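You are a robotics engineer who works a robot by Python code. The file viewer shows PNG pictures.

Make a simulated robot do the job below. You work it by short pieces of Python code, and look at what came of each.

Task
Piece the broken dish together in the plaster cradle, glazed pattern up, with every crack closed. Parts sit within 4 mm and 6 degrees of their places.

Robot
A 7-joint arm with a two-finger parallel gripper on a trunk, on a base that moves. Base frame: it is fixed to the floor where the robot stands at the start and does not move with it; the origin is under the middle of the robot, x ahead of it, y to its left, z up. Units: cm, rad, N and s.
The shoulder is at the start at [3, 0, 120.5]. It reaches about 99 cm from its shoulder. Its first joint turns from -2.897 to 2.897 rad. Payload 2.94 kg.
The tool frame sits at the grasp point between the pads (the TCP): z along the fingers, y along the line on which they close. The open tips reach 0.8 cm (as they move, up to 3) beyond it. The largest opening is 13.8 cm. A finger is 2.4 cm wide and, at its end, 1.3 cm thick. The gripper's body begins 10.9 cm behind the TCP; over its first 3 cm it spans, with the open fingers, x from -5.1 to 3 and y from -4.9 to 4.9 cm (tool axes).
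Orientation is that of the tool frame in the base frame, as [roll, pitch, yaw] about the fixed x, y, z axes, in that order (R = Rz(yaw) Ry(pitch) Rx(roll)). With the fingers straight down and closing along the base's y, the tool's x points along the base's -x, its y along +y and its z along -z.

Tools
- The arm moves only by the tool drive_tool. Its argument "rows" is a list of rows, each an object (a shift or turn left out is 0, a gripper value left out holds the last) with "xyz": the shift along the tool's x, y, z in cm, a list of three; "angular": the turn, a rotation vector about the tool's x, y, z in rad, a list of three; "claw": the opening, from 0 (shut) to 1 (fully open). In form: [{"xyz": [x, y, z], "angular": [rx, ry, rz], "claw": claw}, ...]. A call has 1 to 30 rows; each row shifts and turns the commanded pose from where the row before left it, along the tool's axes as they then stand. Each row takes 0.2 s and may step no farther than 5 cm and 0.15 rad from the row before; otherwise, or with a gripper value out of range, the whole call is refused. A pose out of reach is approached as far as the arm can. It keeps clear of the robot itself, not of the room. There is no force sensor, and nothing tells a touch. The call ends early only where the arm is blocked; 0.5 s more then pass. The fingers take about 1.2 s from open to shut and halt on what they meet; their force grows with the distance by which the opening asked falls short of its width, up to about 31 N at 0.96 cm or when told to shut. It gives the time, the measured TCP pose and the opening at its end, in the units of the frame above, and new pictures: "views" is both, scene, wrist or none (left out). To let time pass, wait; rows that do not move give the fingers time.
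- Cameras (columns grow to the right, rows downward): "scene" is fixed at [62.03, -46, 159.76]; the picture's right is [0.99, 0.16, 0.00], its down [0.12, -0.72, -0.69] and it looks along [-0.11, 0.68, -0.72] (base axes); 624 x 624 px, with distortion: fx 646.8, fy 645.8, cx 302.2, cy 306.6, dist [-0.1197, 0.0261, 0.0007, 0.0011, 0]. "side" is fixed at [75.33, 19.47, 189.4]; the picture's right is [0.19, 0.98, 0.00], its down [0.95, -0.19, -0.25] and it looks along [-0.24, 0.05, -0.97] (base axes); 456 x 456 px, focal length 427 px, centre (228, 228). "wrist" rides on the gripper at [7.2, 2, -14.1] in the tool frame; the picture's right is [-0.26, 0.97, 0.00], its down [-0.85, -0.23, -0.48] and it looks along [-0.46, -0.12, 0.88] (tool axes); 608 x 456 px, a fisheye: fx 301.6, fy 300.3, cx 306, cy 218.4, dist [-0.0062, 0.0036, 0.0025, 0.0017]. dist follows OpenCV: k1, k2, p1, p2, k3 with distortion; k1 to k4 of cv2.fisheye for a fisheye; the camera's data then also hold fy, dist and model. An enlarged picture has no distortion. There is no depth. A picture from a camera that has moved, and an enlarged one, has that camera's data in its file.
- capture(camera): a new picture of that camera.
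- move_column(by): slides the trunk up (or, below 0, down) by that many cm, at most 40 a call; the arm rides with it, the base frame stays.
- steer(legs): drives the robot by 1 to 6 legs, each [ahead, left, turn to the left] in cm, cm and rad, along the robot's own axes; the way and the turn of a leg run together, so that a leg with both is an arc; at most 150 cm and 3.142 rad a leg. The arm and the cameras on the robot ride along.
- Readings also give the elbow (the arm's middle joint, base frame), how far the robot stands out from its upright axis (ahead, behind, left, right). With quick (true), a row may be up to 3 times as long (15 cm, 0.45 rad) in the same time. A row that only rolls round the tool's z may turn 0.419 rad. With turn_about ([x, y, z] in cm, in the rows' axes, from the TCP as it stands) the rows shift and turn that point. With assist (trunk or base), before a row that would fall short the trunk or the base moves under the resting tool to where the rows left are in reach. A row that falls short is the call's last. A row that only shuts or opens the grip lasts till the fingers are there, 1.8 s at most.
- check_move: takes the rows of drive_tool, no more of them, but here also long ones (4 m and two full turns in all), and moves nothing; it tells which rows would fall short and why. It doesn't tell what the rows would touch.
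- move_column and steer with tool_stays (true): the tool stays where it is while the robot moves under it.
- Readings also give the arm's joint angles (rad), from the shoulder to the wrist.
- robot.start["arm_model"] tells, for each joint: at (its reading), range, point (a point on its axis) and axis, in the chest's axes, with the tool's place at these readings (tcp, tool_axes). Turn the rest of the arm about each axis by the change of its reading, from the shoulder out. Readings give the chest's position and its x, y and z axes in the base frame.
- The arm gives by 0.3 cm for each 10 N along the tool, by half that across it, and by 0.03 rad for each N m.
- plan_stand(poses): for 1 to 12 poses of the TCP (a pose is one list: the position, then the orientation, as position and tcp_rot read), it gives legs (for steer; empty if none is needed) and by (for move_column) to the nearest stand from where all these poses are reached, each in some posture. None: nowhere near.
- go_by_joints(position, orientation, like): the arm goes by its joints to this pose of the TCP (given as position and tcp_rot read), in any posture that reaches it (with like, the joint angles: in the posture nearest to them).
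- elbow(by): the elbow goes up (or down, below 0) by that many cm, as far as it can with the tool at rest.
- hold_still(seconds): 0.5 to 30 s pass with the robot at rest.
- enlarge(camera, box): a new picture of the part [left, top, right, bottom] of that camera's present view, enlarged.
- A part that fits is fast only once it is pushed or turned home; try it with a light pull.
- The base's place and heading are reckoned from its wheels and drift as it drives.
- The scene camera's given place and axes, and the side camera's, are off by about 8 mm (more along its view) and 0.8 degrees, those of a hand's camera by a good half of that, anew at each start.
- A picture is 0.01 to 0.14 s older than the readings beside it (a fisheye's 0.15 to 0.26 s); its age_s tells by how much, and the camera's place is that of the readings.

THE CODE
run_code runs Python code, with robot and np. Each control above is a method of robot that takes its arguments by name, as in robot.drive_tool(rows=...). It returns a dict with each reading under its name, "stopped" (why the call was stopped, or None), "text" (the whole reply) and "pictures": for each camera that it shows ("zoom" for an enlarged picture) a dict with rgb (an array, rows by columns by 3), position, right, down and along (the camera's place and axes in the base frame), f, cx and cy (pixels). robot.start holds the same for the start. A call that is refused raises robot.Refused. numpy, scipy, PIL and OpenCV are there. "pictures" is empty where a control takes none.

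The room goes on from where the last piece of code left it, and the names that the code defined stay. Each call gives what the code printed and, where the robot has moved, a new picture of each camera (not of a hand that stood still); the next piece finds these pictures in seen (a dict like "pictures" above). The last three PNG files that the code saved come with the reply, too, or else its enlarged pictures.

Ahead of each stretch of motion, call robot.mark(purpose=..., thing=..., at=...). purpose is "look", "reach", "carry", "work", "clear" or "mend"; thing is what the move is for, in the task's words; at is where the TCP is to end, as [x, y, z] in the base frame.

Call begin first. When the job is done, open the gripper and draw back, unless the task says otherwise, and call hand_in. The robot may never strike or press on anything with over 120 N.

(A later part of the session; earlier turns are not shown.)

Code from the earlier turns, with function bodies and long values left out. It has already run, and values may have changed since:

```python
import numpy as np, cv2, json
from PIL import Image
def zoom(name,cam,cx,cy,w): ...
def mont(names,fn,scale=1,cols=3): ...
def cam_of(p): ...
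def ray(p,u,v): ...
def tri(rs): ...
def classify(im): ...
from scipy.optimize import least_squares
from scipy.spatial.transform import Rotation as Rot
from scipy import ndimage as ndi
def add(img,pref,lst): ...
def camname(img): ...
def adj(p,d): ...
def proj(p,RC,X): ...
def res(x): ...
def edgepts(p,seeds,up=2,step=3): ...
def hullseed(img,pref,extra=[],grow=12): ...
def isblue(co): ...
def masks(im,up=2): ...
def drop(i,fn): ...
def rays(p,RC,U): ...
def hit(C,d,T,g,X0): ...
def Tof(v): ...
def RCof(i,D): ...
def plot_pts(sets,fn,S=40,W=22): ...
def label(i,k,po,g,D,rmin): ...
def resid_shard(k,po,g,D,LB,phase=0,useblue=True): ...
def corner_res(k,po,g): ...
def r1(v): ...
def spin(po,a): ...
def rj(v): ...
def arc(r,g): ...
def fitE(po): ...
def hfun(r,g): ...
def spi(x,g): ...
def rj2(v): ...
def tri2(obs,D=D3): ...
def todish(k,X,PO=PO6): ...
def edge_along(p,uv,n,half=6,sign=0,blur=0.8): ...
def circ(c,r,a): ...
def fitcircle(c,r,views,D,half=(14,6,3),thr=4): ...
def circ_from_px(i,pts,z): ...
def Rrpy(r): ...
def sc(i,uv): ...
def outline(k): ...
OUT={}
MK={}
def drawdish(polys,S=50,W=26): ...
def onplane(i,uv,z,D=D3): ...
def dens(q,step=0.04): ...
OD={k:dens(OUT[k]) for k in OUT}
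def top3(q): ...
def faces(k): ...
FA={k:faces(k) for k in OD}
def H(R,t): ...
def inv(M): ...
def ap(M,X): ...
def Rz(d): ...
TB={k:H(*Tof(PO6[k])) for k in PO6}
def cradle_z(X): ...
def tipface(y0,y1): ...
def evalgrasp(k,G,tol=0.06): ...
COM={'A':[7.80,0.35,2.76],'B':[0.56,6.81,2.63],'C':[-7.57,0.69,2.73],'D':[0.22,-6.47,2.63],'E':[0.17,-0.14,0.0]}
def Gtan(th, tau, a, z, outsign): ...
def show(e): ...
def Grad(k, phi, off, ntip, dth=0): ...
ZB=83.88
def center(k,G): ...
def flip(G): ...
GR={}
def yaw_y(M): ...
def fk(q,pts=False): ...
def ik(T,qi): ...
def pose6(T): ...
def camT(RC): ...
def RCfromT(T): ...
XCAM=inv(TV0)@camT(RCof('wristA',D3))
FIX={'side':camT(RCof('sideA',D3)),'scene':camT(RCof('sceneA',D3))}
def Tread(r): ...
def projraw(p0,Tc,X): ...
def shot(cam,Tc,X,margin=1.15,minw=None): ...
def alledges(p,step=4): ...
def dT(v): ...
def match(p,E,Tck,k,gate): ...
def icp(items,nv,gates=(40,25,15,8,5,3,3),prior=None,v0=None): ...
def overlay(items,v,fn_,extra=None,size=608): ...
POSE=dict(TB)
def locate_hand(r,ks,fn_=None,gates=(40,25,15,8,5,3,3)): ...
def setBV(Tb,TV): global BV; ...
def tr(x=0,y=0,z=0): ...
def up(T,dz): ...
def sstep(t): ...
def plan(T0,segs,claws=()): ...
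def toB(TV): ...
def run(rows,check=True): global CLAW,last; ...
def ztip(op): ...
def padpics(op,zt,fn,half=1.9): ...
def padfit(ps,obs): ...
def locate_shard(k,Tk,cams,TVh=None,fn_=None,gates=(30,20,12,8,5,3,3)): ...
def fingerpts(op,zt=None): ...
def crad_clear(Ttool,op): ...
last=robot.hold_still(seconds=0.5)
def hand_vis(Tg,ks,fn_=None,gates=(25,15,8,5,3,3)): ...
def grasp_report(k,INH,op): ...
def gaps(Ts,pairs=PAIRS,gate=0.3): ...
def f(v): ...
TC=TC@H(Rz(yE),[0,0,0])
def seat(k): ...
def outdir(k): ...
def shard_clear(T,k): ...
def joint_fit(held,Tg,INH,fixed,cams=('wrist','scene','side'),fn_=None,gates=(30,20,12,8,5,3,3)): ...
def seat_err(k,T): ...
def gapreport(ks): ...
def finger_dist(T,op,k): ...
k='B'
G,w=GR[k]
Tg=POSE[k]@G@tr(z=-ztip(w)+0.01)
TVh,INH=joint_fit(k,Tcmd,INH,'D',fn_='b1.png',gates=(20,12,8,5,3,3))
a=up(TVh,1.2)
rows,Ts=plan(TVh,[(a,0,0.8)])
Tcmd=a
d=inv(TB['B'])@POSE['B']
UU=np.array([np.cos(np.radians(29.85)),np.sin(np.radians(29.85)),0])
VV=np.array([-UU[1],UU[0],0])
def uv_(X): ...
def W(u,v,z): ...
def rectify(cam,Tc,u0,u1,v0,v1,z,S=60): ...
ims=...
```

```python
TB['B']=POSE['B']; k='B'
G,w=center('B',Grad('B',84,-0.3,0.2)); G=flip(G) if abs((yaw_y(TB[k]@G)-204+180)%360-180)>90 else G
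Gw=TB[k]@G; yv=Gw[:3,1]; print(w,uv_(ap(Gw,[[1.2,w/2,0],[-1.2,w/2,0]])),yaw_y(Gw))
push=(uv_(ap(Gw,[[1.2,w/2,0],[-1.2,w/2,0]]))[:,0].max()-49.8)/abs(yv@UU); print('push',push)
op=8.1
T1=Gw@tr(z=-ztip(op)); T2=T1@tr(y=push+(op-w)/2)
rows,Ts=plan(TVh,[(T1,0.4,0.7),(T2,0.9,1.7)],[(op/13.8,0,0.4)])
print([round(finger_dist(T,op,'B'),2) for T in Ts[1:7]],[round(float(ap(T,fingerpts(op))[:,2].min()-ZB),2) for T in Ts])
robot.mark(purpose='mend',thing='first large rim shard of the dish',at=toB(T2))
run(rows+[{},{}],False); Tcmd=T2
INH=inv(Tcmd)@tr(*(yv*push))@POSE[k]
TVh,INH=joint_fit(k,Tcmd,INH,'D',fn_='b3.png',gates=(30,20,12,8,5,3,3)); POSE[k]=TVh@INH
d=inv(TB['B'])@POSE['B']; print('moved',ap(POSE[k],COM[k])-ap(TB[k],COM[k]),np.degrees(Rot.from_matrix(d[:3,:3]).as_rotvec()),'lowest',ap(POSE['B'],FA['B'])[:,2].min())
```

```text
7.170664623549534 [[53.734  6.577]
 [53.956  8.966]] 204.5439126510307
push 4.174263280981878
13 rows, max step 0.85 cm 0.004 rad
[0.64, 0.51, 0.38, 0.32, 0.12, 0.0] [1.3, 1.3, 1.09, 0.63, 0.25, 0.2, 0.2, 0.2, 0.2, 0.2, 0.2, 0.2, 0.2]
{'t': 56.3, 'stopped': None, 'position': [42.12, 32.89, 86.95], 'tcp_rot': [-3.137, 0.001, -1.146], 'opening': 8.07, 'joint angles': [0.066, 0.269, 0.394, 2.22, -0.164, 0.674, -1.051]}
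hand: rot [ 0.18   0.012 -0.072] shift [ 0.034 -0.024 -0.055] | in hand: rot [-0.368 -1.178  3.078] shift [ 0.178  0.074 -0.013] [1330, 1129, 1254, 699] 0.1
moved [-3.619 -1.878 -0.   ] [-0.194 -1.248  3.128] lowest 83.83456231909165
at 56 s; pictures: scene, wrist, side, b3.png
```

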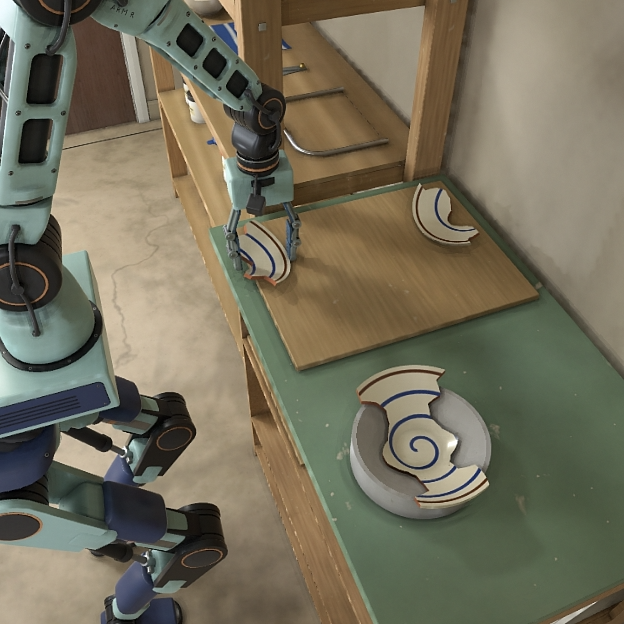

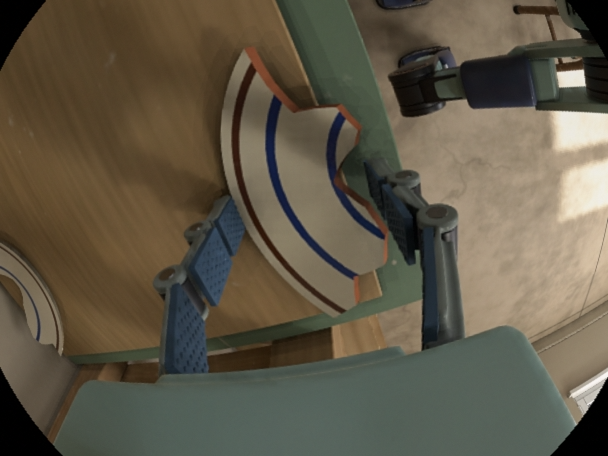

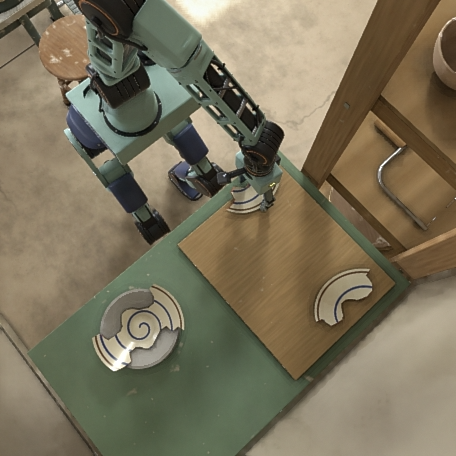

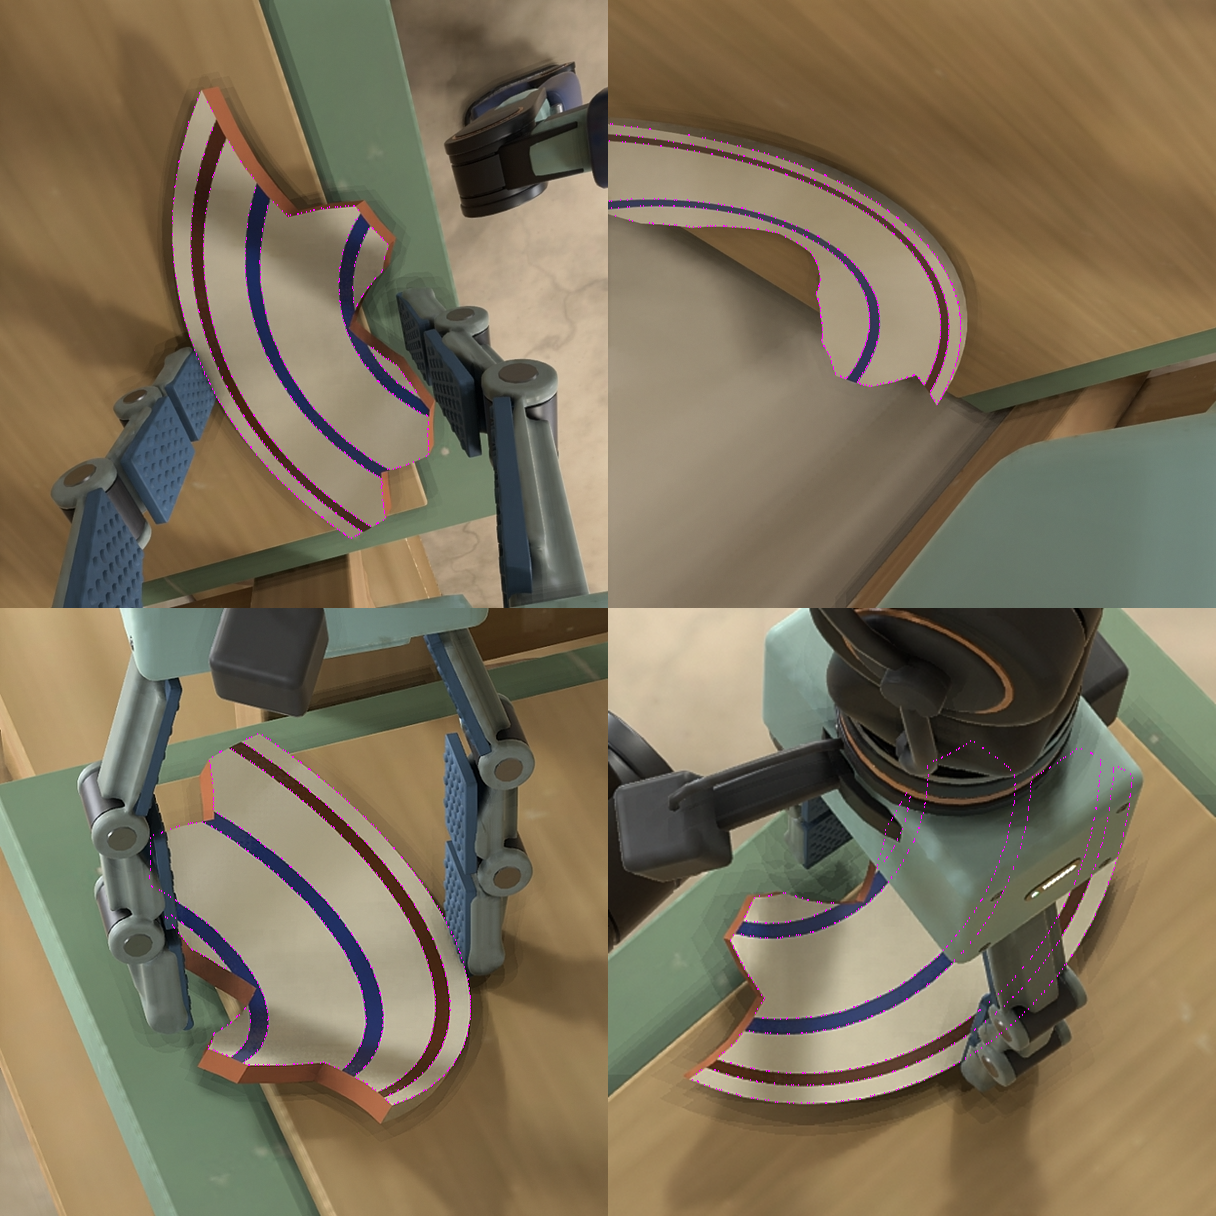

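```python
LOW={k:top3(dens(OUT[k],0.01))-[0,0,0.7] for k in OUT}; TOP={k:LOW[k]+[0,0,0.7] for k in OUT}
def inner_contacts(k,G,sg):
    """sg: +1 if the tool's +y finger is the inner one. lower-edge points at the pad's two side edges"""
    x=ap(inv(G),LOW[k]); r=np.hypot(*LOW[k][:,:2].T); x=x[r<6]; out=[]
    for s_ in(-1,1):
        j=np.argsort(np.abs(x[:,0]-s_*1.2))[:2]; a,b=x[j]; t=(s_*1.2-a[0])/(b[0]-a[0]+1e-12); out.append(a+t*(b-a))
    return np.array(out)
def edge_grasp(k,phi,yawwant,ov=0.25,nout=0.16):
    G0,w=center(k,Grad(k,phi,0,0.1))
    if abs((yaw_y(TB[k]@G0)-yawwant+180)%360-180)>90: G0=flip(G0)
    c=ap(inv(G0),[0,0,0]); sg=np.sign(c[1])
    mk=lambda v:G0@dT(np.array([v[0],v[1],0,v[2],0,v[3]]))
    def f(v):
        G=mk(v); c=inner_contacts(k,G,sg); F=tipface(w/2,w/2+1.3)*[1,-sg,1]
        return [c[0,1]-c[1,1],c[0,2]+ov,c[1,2]+ov,ap(TB[k]@G,F)[:,2].min()-ZB-nout]
    so=least_squares(f,[0.02*sg,0.01,0,0.1],diff_step=None,x_scale=[.1,.1,1,1]); G,w=center(k,mk(so.x)); print(so.x,so.fun,sg)
    return G,w,sg
TB['B']=POSE['B']
G,w,sg=edge_grasp('B',84,207); print(show(evalgrasp('B',G))); GR['B']=(G,w)
Gw=TB['B']@G; F=ap(Gw,[[1.2,w/2,0],[-1.2,w/2,0]]); print('inner pad',uv_(F),F[:,2]-ZB,yaw_y(Gw))
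# clearance model of the cradle with the placed shards
def inside(k,xy):
    n=MK[k].shape[0]; ij=np.clip(((xy+11)*40).astype(int),0,n-1); return PM[k][ij[:,1],ij[:,0]]
PM={};DM={}
for kk in OUT:
    m=np.zeros((880,880),np.uint8); cv2.fillPoly(m,[np.int32(np.round(((OD[kk]+11)*40-.5)*16))],1,shift=4); PM[kk]=m>0
    DM[kk]=(ndi.distance_transform_edt(m==0)-ndi.distance_transform_edt(m>0))/40
def sd_shard(kk,X):
    x=ap(inv(POSE[kk]),X); d=ndi.map_coordinates(DM[kk],[(x[:,1]+11)*40-.5,(x[:,0]+11)*40-.5],order=1,mode='nearest')
    h=(x[:,2]-0.6*np.maximum(np.hypot(x[:,0],x[:,1])-3,0))*0.857
    return np.maximum(d,h),d,h
def under(k,step=0.15):
    g=np.arange(-11,11,step); X,Y=np.meshgrid(g,g); xy=np.c_[X.ravel(),Y.ravel()]; xy=xy[inside(k,xy)]
    a=np.linspace(0,2*np.pi,720); c=np.c_[np.cos(a),np.sin(a)]
    return np.vstack([top3(xy)-[0,0,0.7],FA[k][::3]])
UN={kk:under(kk) for kk in 'BD'}
def release_pose(k,dx,beta,INH,ops,placed,m_f=0.07,m_s=0.07,lat=0):
    c=np.array(COM[k]); o=c/np.hypot(*c[:2]); o[2]=0; t=np.array([-o[1],o[0],0]); piv=o*4.5+[0,0,0.2]
    for dz in np.arange(0.3,3,0.01):
        T=seat(k)@tr(*(o*dx+t*lat+[0,0,dz]))@tr(*piv)@H(Rot.from_rotvec(t*np.radians(beta)).as_matrix(),[0,0,0])@tr(*-piv)
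        Tt_=T@inv(INH); F=ap(Tt_,np.vstack([fingerpts(op) for op in ops])); Fd=ap(inv(TC),F)
        cf=min([sd_shard(kk,F)[0].min() for kk in placed]+[(Fd[:,2]-cradle_z(Fd)).min()])
        if cf<m_f: continue
        X=ap(T,UN[k]); d=ap(inv(TC),X); cs=(d[:,2]-cradle_z(d)).min()
        if cs<m_s: continue
        break
    cc=ap(inv(TC)@T,c); drop=cc[2]-c[2]-0.6*(cc@o-c@o)
    plan_=[round(float(sd_shard(kk,ap(T,FA[k]))[1].min()),2) for kk in placed]
    return T,dict(dz=round(dz,2),finger=round(float(cf),2),cradle=round(float(cs),2),com_r=round(float(cc@o),2),com_drop=round(float(drop),2),plan=plan_,solid=[round(float(sd_shard(kk,ap(T,FA[k]))[0].min()),2) for kk in placed])
INHp=inv(G@tr(z=-ztip(w)))
for dx in(0.4,0.7):
    for beta in(0,5,8,11): print(dx,beta,release_pose('B',dx,beta,INHp,[w,w+0.7],'EAC')[1])
```

```text
[0.056 0.046 0.357 0.094] [ 0.  0. -0. -0.] 1.0
{'w': 7.27, 'mid': 0.0, 'board': -0.32, 'crad': -0.45, 'hx': [-1.18, 1.17], 'lx': [-1.19, 0.89], 'hz': [-0.33, -0.23], 'lz': [-0.41, -0.26], 'com': [-0.47, 0.45, -0.88]}
inner pad [[49.671  6.511]
 [49.757  8.907]] [-0.136 -0.248] 207.94900141163356
0.4 0 {'dz': np.float64(1.43), 'finger': 0.07, 'cradle': 1.19, 'com_r': 7.23, 'com_drop': 1.19, 'plan': [0.27, 0.07, 0.13], 'solid': [0.41, 0.5, 0.52]}
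0.4 5 {'dz': np.float64(1.31), 'finger': 0.07, 'cradle': 0.68, 'com_r': 7.43, 'com_drop': 0.74, 'plan': [0.27, 0.08, 0.16], 'solid': [0.34, 0.32, 0.34]}
0.4 8 {'dz': np.float64(1.28), 'finger': 0.07, 'cradle': 0.42, 'com_r': 7.55, 'com_drop': 0.5, 'plan': [0.27, 0.1, 0.17], 'solid': [0.33, 0.26, 0.29]}
0.4 11 {'dz': np.float64(1.25), 'finger': 0.07, 'cradle': 0.19, 'com_r': 7.65, 'com_drop': 0.27, 'plan': [0.27, 0.11, 0.18], 'solid': [0.32, 0.21, 0.25]}
0.7 0 {'dz': np.float64(1.6), 'finger': 0.07, 'cradle': 1.18, 'com_r': 7.53, 'com_drop': 1.18, 'plan': [0.44, 0.12, 0.19], 'solid': [0.45, 0.54, 0.56]}
0.7 5 {'dz': np.float64(1.48), 'finger': 0.07, 'cradle': 0.7, 'com_r': 7.73, 'com_drop': 0.73, 'plan': [0.44, 0.13, 0.21], 'solid': [0.44, 0.38, 0.41]}
0.7 8 {'dz': np.float64(1.43), 'finger': 0.07, 'cradle': 0.45, 'com_r': 7.85, 'com_drop': 0.47, 'plan': [0.44, 0.15, 0.23], 'solid': [0.44, 0.32, 0.36]}
0.7 11 {'dz': np.float64(1.39), 'finger': 0.08, 'cradle': 0.22, 'com_r': 7.95, 'com_drop': 0.23, 'plan': [0.44, 0.17, 0.25], 'solid': [0.44, 0.28, 0.32]}
at 56 s; pictures: none, as the robot has not moved
```

```python
Tg=TB['B']@G@tr(z=-ztip(w)+0.02)
rows,Ts=plan(TVh,[(Tg,0,0.8)])
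print([round(finger_dist(T,8.07,'B'),2) for T in Ts])
rows+=[{},{'claw':0.535},{'claw':0.47},{},{}]
robot.mark(purpose='reach',thing='first large rim shard of the dish',at=toB(Tg))
run(rows,False); Tcmd=Tg
INH=inv(Tcmd)@POSE[k]
TVh,INH=joint_fit(k,Tcmd,INH,'D',fn_='b4.png',gates=(20,12,8,5,3,3)); grasp_report(k,INH,last['opening'])
print(inner_contacts(k,inv(INH)@tr(z=ztip(last['opening'])),1))
d=inv(POSE[k])@TVh@INH; print('moved',ap(d,COM[k])-COM[k],np.degrees(Rot.from_matrix(d[:3,:3]).as_rotvec()))
```

```text
4 rows, max step 0.15 cm 0.032 rad
[0.0, 0.15, 0.33, 0.26]
{'t': 58.8, 'stopped': None, 'position': [42.39, 33.13, 86.86], 'tcp_rot': [-3.086, -0.04, -1.092], 'opening': 7.27, 'joint angles': [0.017, 0.258, 0.379, 2.239, -0.258, 0.639, -0.998]}
hand: rot [-0.159 -0.107 -0.103] shift [-0.058 -0.023 -0.   ] | in hand: rot [ 0.245 -0.31  -0.828] shift [0.051 0.039 0.023] [1300, 1082, 1174, 734] 0.08
{'w': 7.29, 'mid': -0.04, 'board': -0.31, 'crad': -0.46, 'hx': [-1.19, 1.2], 'lx': [-1.18, 0.85], 'hz': [-0.32, -0.23], 'lz': [-0.43, -0.3], 'com': [-0.43, 0.4, -0.89]}
[[-1.2    3.608 -0.244]
 [ 1.2    3.594 -0.264]]
moved [-0.008  0.059  0.032] [ 0.087 -0.261 -0.687]
at 59 s; pictures: scene, wrist, side, b4.png
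```

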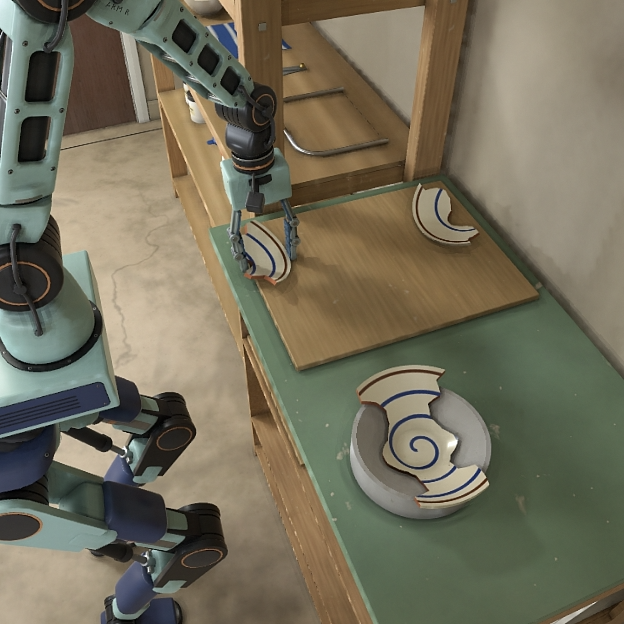

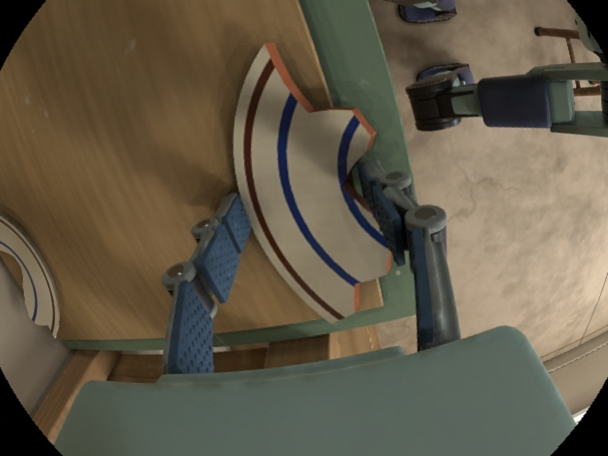

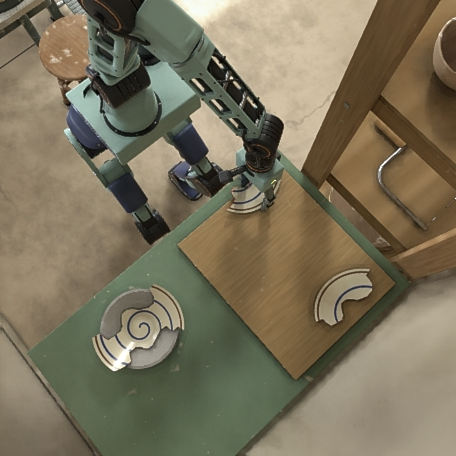

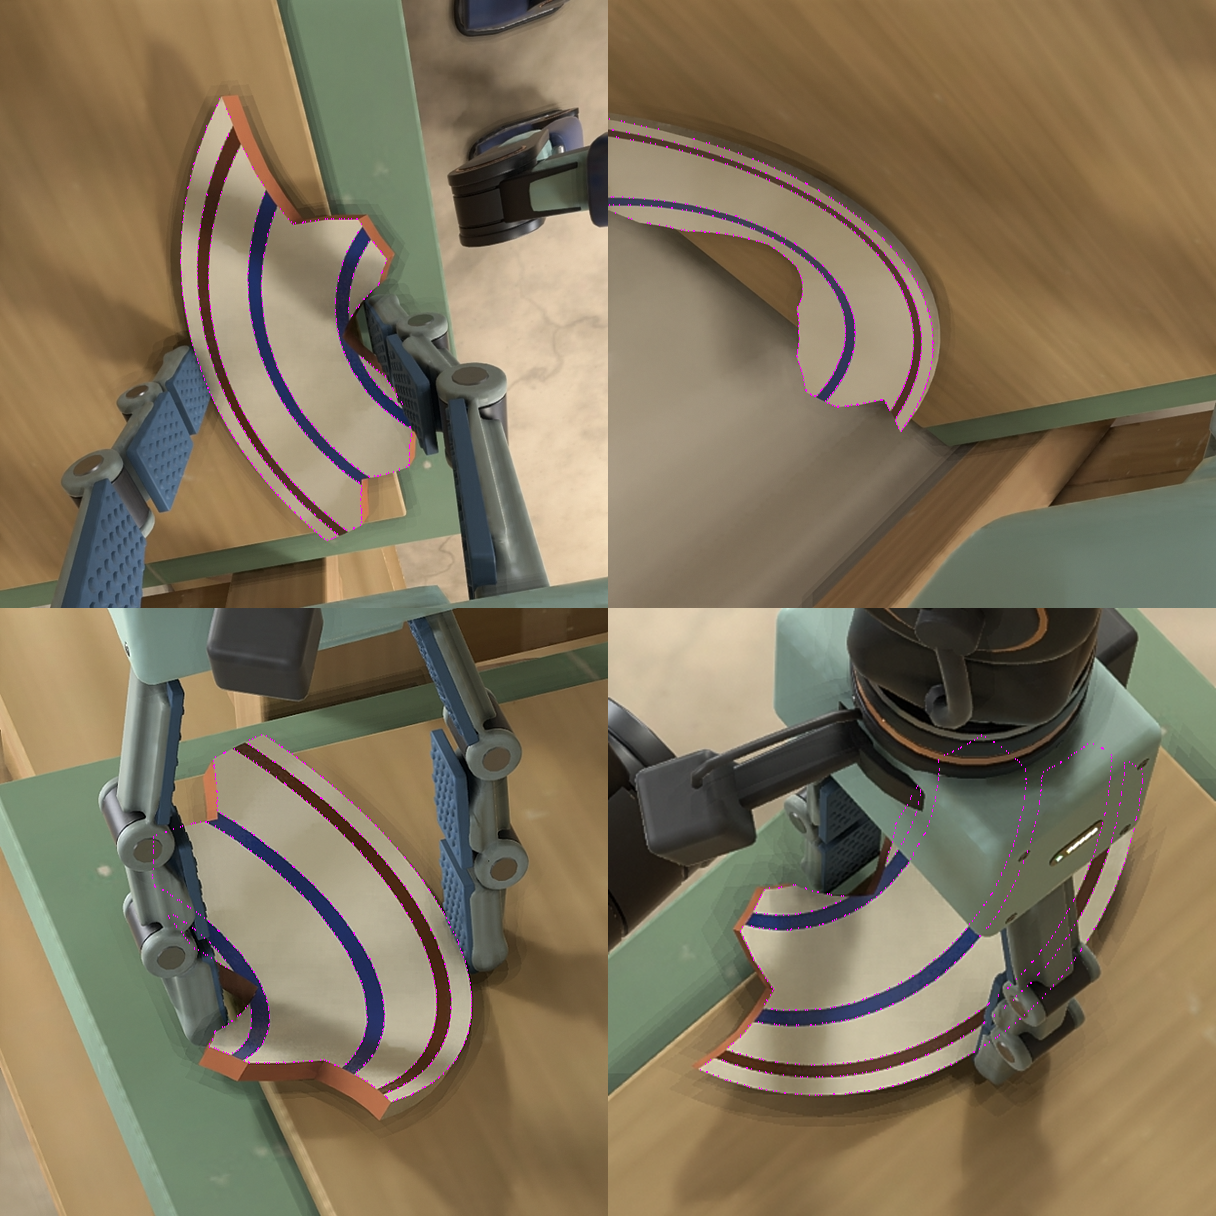

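```python
a=up(TVh,1.5); a2=tr(*(UU*1.0-VV*0.8))@a
rows,Ts=plan(TVh,[(a,0,0.8),(a2,0.4,0.6)])
robot.mark(purpose='carry',thing='first large rim shard of the dish',at=toB(seat(k)@inv(INH)))
run(rows+[{},{}],False); Tcmd=a2
TVh,INH=joint_fit(k,Tcmd,INH,'D',fn_='b5.png',gates=(30,20,12,8,5,3,3))
print(inner_contacts(k,inv(INH)@tr(z=ztip(last['opening'])),1))
```

```text
5 rows, max step 0.68 cm 0.000 rad
{'t': 60.3, 'stopped': None, 'position': [43.69, 32.87, 88.33], 'tcp_rot': [-3.086, -0.042, -1.09], 'opening': 7.27, 'joint angles': [0.047, 0.239, 0.38, 2.208, -0.23, 0.686, -1.054]}
hand: rot [-0.131 -0.024  0.015] shift [0.021 0.051 0.046] | in hand: rot [ 0.141 -0.007 -0.003] shift [ 0.004 -0.005  0.008] [1301, 1192, 1189, 744] 0.09
[[-1.2    3.609 -0.246]
 [ 1.2    3.588 -0.264]]
at 60 s; pictures: scene, wrist, side, b5.png
```

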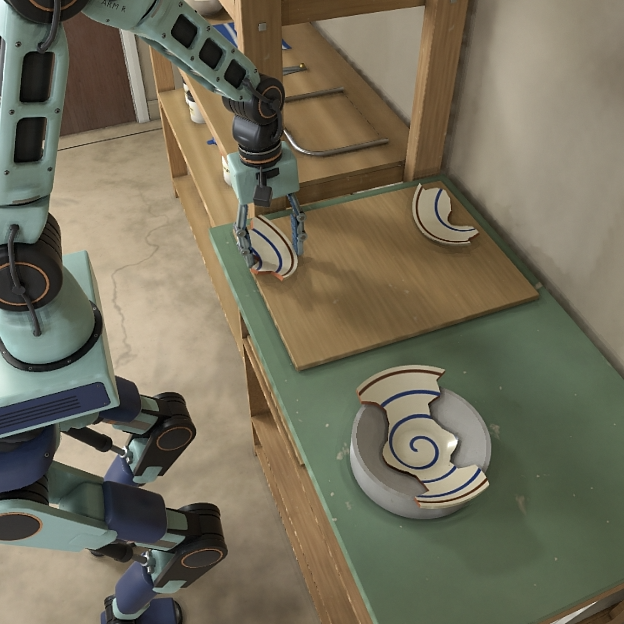

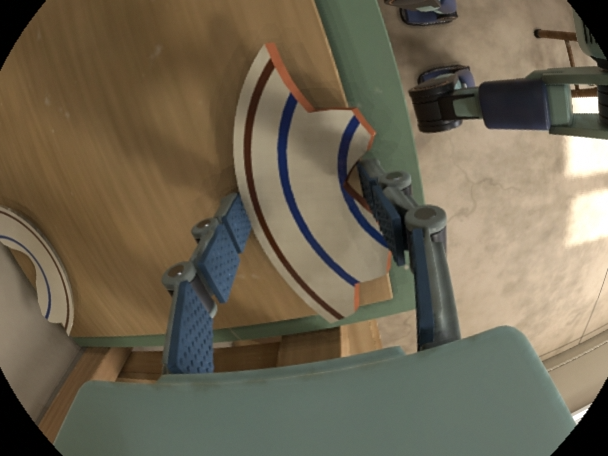

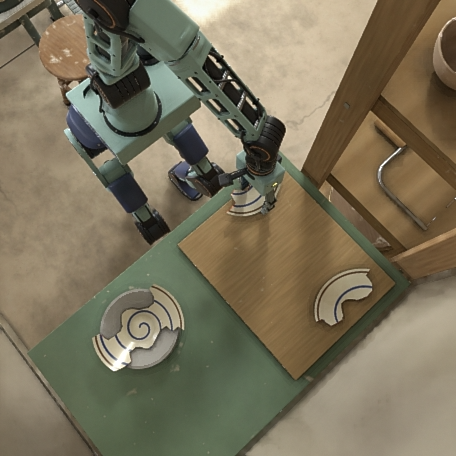

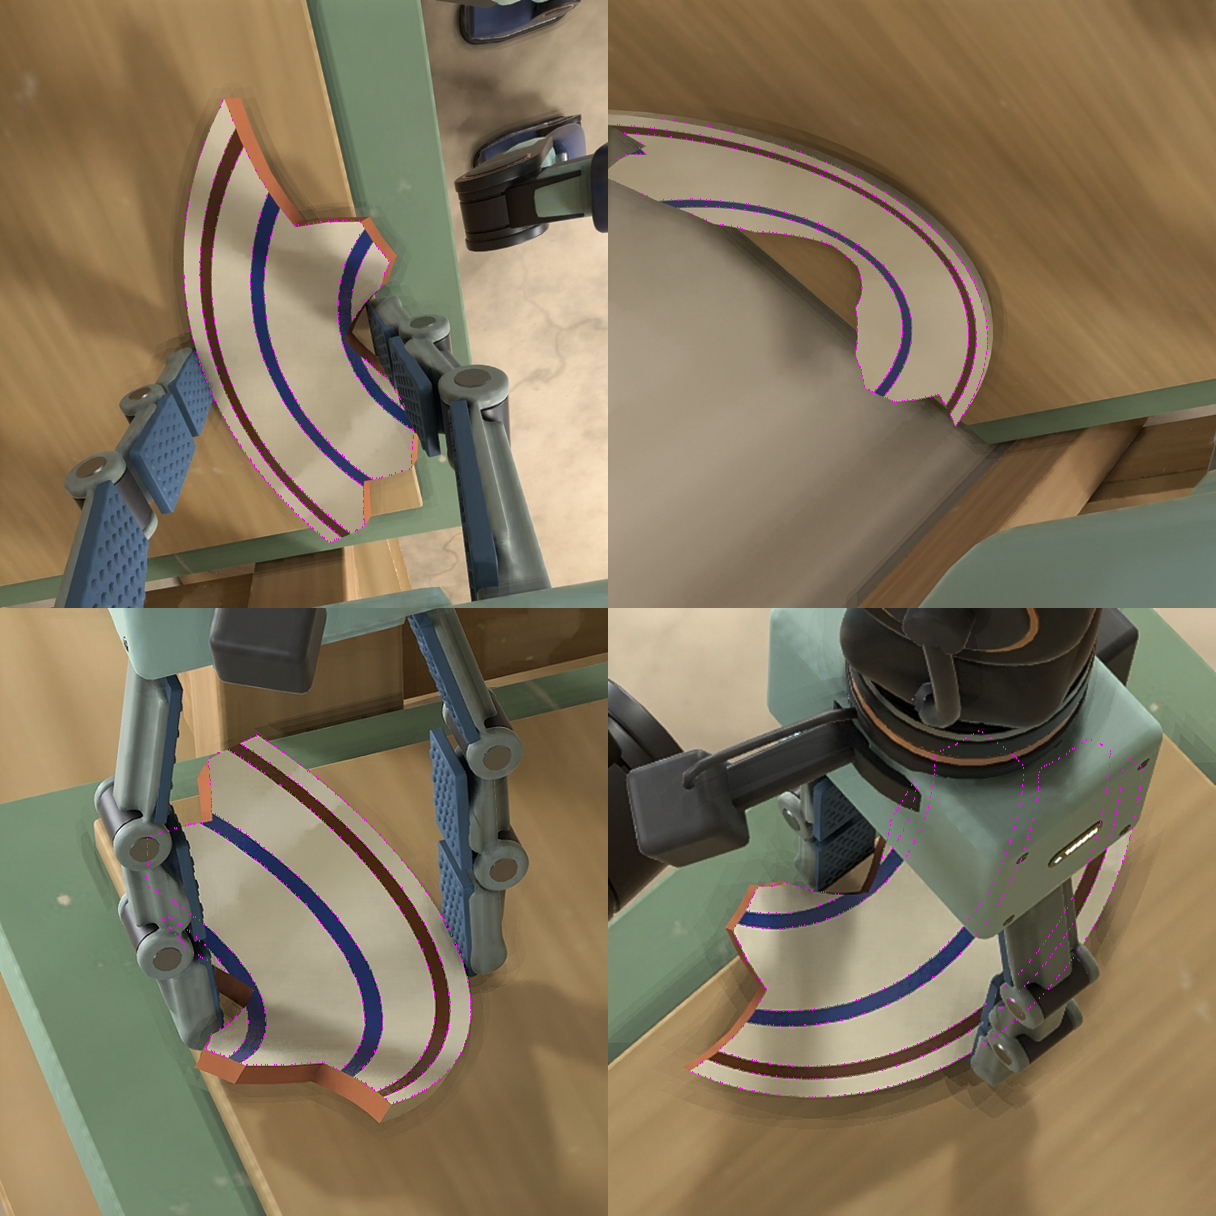

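```python
w=last['opening']
Trel,info=release_pose('B',0.6,10.5,INH,[w,w+0.7],'EAC',lat=0.0); print(info)
Trt=Trel@inv(INH); Thov=up(Trt,1.2)
a=up(TVh,8.0); b=up(Thov,4.2)
rows,Ts=plan(TVh,[(a,0,1.4),(b,0.3,3.8),(Thov,3.6,1.0)])
def path_clear(Ts,k,INH,op,placed):
    out=[]
    for T in Ts:
        X=np.vstack([ap(T@INH,UN[k][::3]),ap(T,fingerpts(op))]); d=ap(inv(TC),X)
        out.append(round(float(min([sd_shard(kk,X)[0].min() for kk in placed]+[(d[:,2]-cradle_z(d)).min()])),1))
    return out
pcs=path_clear(Ts,k,INH,w,'EAC'); print(pcs)
assert min(pcs[:-4])>1.5
robot.mark(purpose='carry',thing='first large rim shard of the dish',at=toB(Trt))
run(rows+[{},{}]); Tcmd=Thov
TVh,INH=joint_fit(k,Tcmd,INH,'EAC',fn_='b6.png'); seat_err(k,TVh@INH)
print(inner_contacts(k,inv(INH)@tr(z=ztip(last['opening'])),1))
```

```text
{'dz': np.float64(1.35), 'finger': 0.07, 'cradle': 0.24, 'com_r': 7.83, 'com_drop': 0.28, 'plan': [0.38, 0.14, 0.22], 'solid': [0.4, 0.26, 0.31]}
23 rows, max step 3.72 cm 0.030 rad
[0.6, 0.6, 0.6, 0.5, 0.5, 0.5, 0.5, 0.5, 0.5, 0.5, 0.5, 0.5, 0.5, 0.7, 1.7, 2.7, 3.4, 3.8, 3.6, 2.9, 2.0, 1.2, 1.0]
Traceback (most recent call last):
  File "code51", line 13, in <module>
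    assert min(pcs[:-4])>1.5
           ^^^^^^^^^^^^^^^^^
AssertionError
at 60 s; pictures: none, as the robot has not moved
```

```python
def sd_shard(kk,X):
    x=ap(inv(POSE[kk]),X); xc=np.clip(x[:,:2],-10.95,10.95)
    d=ndi.map_coordinates(DM[kk],[(xc[:,1]+11)*40-.5,(xc[:,0]+11)*40-.5],order=1,mode='nearest')+np.linalg.norm(x[:,:2]-xc,axis=1)*0.7
    h=(x[:,2]-0.6*np.clip(np.hypot(x[:,0],x[:,1])-3,0,7.5))*0.857
    return np.maximum(d,h),d,h
pcs=path_clear(Ts,k,INH,w,'EAC'); print(pcs)
assert min(pcs[:-4])>1.5
robot.mark(purpose='carry',thing='first large rim shard of the dish',at=toB(Trt))
run(rows+[{},{}]); Tcmd=Thov
TVh,INH=joint_fit(k,Tcmd,INH,'EAC',fn_='b6.png'); seat_err(k,TVh@INH)
print(inner_contacts(k,inv(INH)@tr(z=ztip(last['opening'])),1))
```

```text
[10.3, 11.4, 13.0, 14.7, 15.3, 13.4, 11.2, 8.8, 6.2, 4.7, 3.8, 3.0, 2.1, 1.9, 2.5, 3.2, 3.8, 4.0, 3.7, 3.0, 2.1, 1.3, 1.0]
check: every row is in reach
{'t': 65.4, 'stopped': None, 'position': [76.67, 1.87, 91.92], 'tcp_rot': [-2.731, -0.033, -1.183], 'opening': 7.27, 'joint angles': [0.782, 0.518, 0.155, 1.7, 0.197, 0.567, -2.272]}
hand: rot [0.041 0.329 0.005] shift [ 0.14   0.063 -0.124] | in hand: rot [-0.025  0.146  0.178] shift [ 0.    -0.013  0.004] [1302, 943, 1590, 843, 1256, 1064] 0.11
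B: out 0.88 along -0.15 up 2.18 cm | roll -0.13 pitch 10.50 yaw 0.00 deg | max 3.00
[[-1.2    3.62  -0.262]
 [ 1.2    3.592 -0.27 ]]
at 65 s; pictures: scene, wrist, side, b6.png
```

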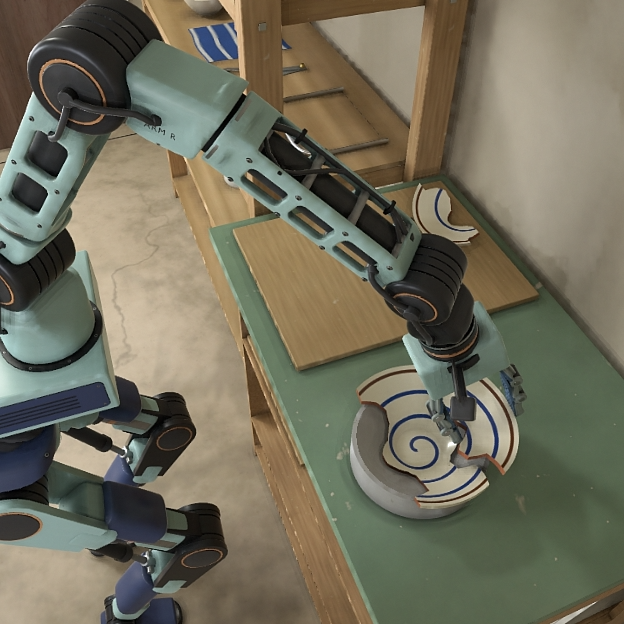

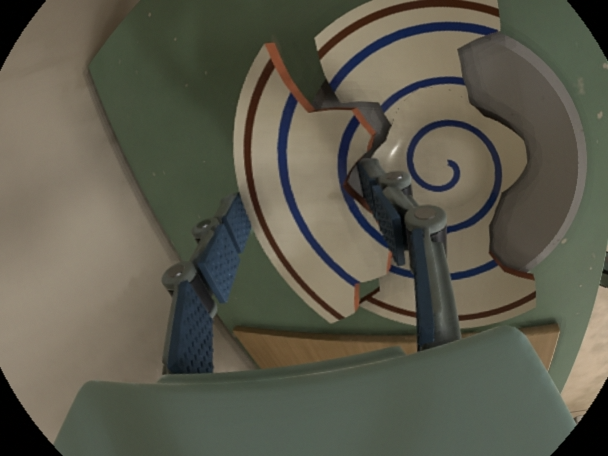

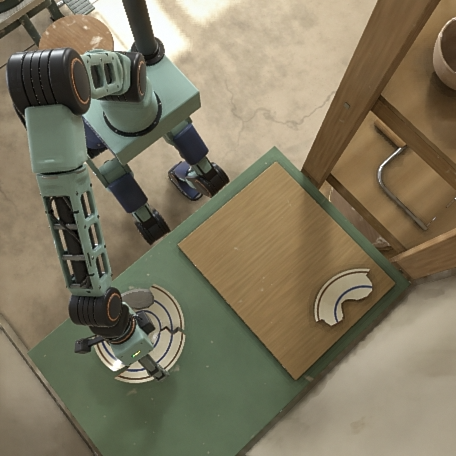

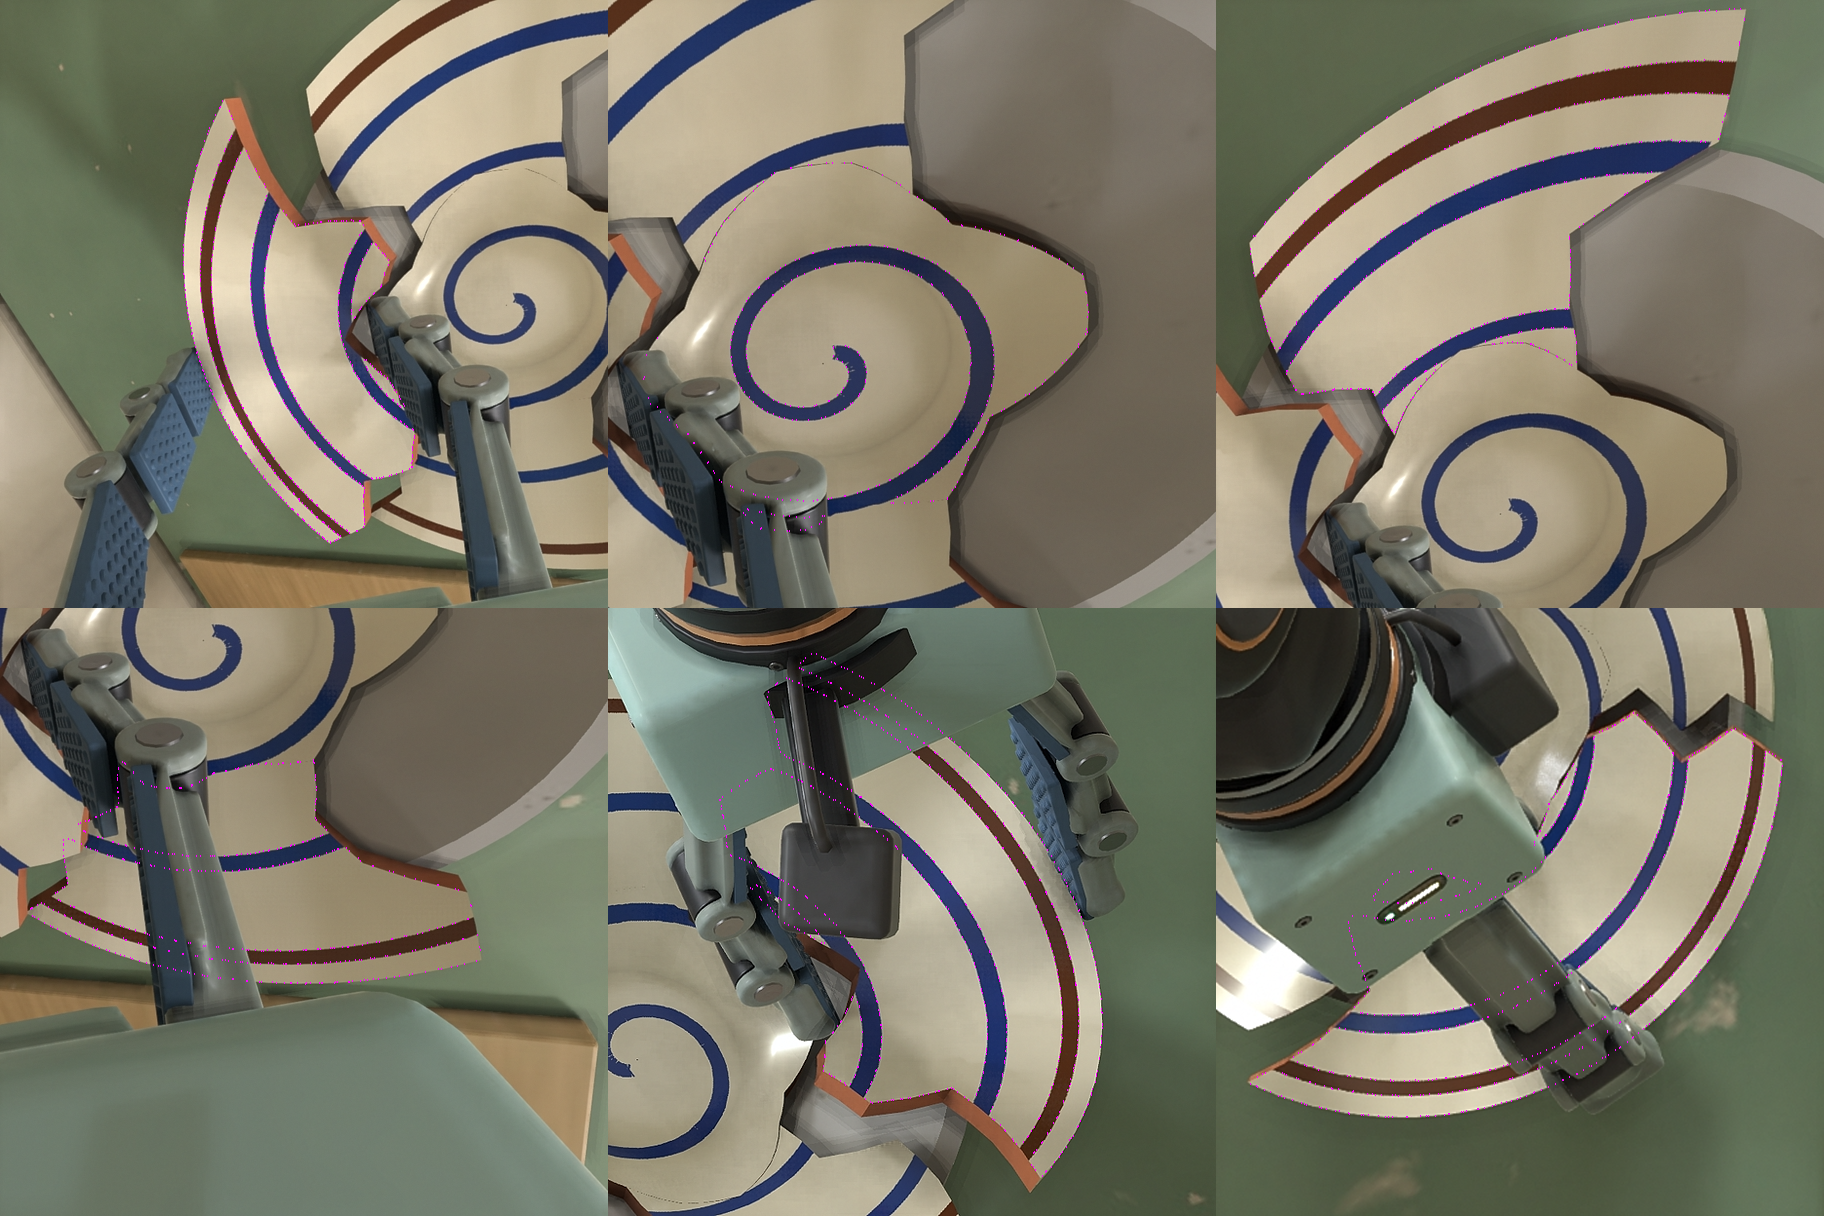

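```python
Trel,info=release_pose('B',0.6,11.5,INH,[w,w+0.7],'EAC',lat=0.04); print(info)
Trt=Trel@inv(INH)
rows,Ts=plan(TVh,[(up(Trt,0.7),0,0.6),(Trt,0.3,0.8)])
robot.mark(purpose='carry',thing='first large rim shard of the dish',at=toB(Trt))
run(rows+[{},{}],False); Tcmd=Trt
TVh,INH=joint_fit(k,Tcmd,INH,'EAC',fn_=None,gates=(12,8,5,3,3)); seat_err(k,TVh@INH); seat_err(k,Trel)
def clear_report(k,TVh,INH,placed,op):
    T=TVh@INH; F=ap(TVh,np.vstack([fingerpts(op),fingerpts(op+0.7)])); d=ap(inv(TC),ap(T,UN[k]))
    print('plan',[round(float(sd_shard(kk,ap(T,FA[k]))[1].min()),2) for kk in placed],'finger',[round(float(sd_shard(kk,F)[0].min()),2) for kk in placed],'cradle',round(float((d[:,2]-cradle_z(d)).min()),2))
clear_report(k,TVh,INH,'EAC',w)
Image.fromarray(np.hstack([shot('wrist',TVh@XCAM,ap(TC,circ([0,0,3],10.5,np.linspace(0,6.3,20))))['rgb'],cv2.resize(shot('scene',FIX['scene'],ap(TC,circ([0,0,4],11,np.linspace(0,6.3,20))))['rgb'],(608,608))])).save('b7.png')
```

```text
{'dz': np.float64(1.36), 'finger': 0.07, 'cradle': 0.19, 'com_r': 7.87, 'com_drop': 0.23, 'plan': [0.35, 0.18, 0.19], 'solid': [0.4, 0.28, 0.29]}
6 rows, max step 0.37 cm 0.009 rad
{'t': 67.1, 'stopped': None, 'position': [76.84, 2.23, 90.73], 'tcp_rot': [-2.745, -0.029, -1.184], 'opening': 7.27, 'joint angles': [0.766, 0.545, 0.148, 1.691, 0.187, 0.56, -2.258]}
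hand: rot [ 0.198 -0.086  0.015] shift [-0.024 -0.045 -0.017] | in hand: rot [-0.023 -0.047 -0.03 ] shift [-0.004 -0.004  0.006] [1305, 950, 1529, 806, 1232, 1057] 0.13
B: out 1.08 along 0.07 up 0.89 cm | roll 0.03 pitch 11.32 yaw 0.01 deg | max 1.91
B: out 1.04 along 0.04 up 0.85 cm | roll -0.00 pitch 11.50 yaw -0.00 deg | max 1.86
plan [0.35, 0.22, 0.17] finger [0.07, 1.96, 3.02] cradle 0.21
at 67 s; pictures: scene, wrist, side, b7.png
```

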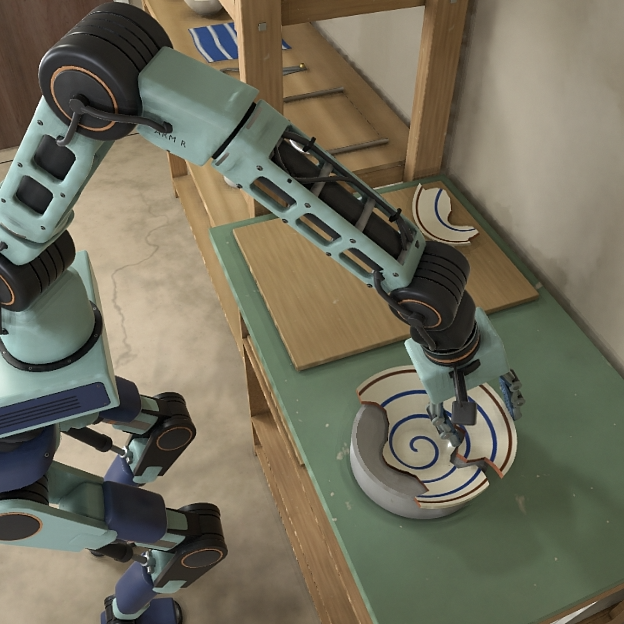

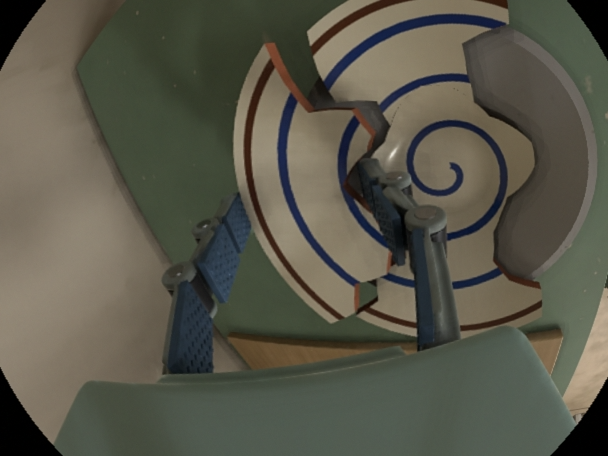

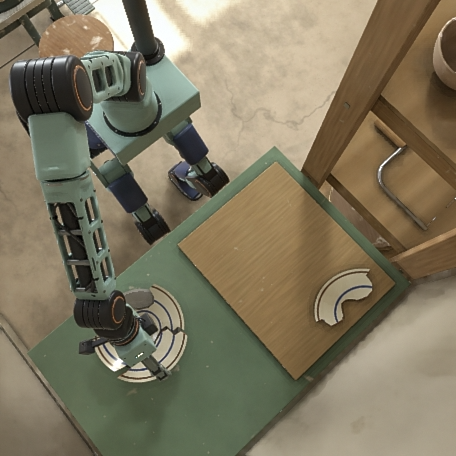

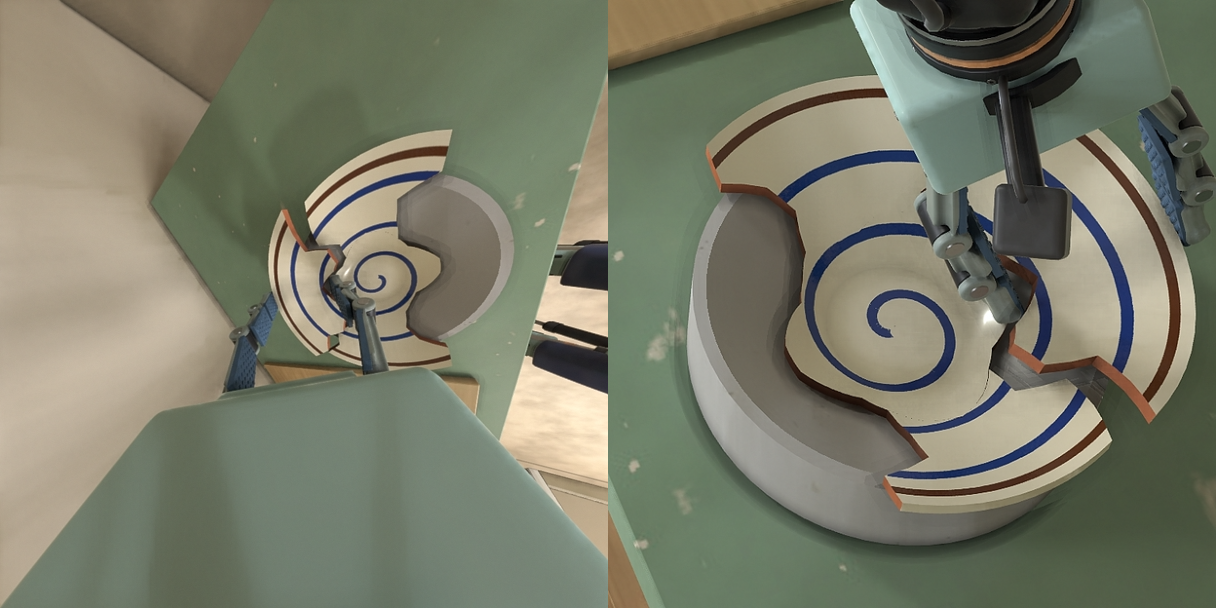

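```python
robot.mark(purpose='clear',thing='first large rim shard of the dish',at=toB(TVh))
run([{'claw':0.535},{'claw':0.58},{},{},{}],False)
def survey(ks,cams=('scene','side'),TVh=None,fn=None,gates=(15,10,6,4,3,3)):
    for kk in ks:
        POSE[kk]=locate_shard(kk,POSE[kk],list(cams),TVh,None,gates=gates)
    for kk in ks: seat_err(kk,POSE[kk])
    gapreport(ks)
def dishpic(fn):
    X=ap(TC,circ([0,0,4],11,np.linspace(0,6.3,20)))
    Image.fromarray(np.hstack([cv2.resize(shot(c,FIX[c],X,margin=1.05)['rgb'],(800,800),interpolation=cv2.INTER_CUBIC) for c in('scene','side')])).save(fn)
POSE['B']=seat('B'); survey('BEAC',gates=(25,15,10,6,4,3)); dishpic('d1.png')
```

```text
{'t': 68.3, 'stopped': None, 'position': [76.85, 2.23, 90.72], 'tcp_rot': [-2.745, -0.029, -1.184], 'opening': 8.05, 'joint angles': [0.766, 0.546, 0.148, 1.691, 0.185, 0.56, -2.257]}
shard fit B rot deg [-0.237 -0.018 -0.013] shift [-0.046 -0.071 -0.054] [979, 901] 0.15
shard fit E rot deg [-0.294 -0.135 -0.149] shift [ 0.023 -0.069 -0.   ] [1111, 225] 0.15
shard fit A rot deg [-0.414 -0.115  0.5  ] shift [-0.002 -0.024 -0.005] [1069, 314] 0.09
shard fit C rot deg [-0.308 -0.021 -0.045] shift [ 0.017 -0.034 -0.014] [951, 747] 0.16
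B: out -0.07 along 0.04 up -0.05 cm | roll -0.04 pitch 0.23 yaw -0.01 deg | max 0.11
E: out -0.02 along -0.04 up 0.01 cm | roll -0.11 pitch 0.01 yaw -0.30 deg | max 0.07
A: out -0.13 along -0.03 up -0.08 cm | roll -0.14 pitch -0.08 yaw -0.25 deg | max 0.17
C: out -0.02 along 0.01 up -0.06 cm | roll 0.16 pitch 0.33 yaw 0.12 deg | max 0.08
{'AB': (-0.0, -0.2, 0.07, 0.05), 'BC': (-0.01, -0.04, 0.03, -0.02), 'AE': (0.0, -0.13, 0.06, 0.06), 'BE': (0.01, -0.09, 0.13, 0.02), 'CE': (0.0, -0.07, 0.04, 0.03)}
at 68 s; pictures: scene, wrist, side, d1.png
```

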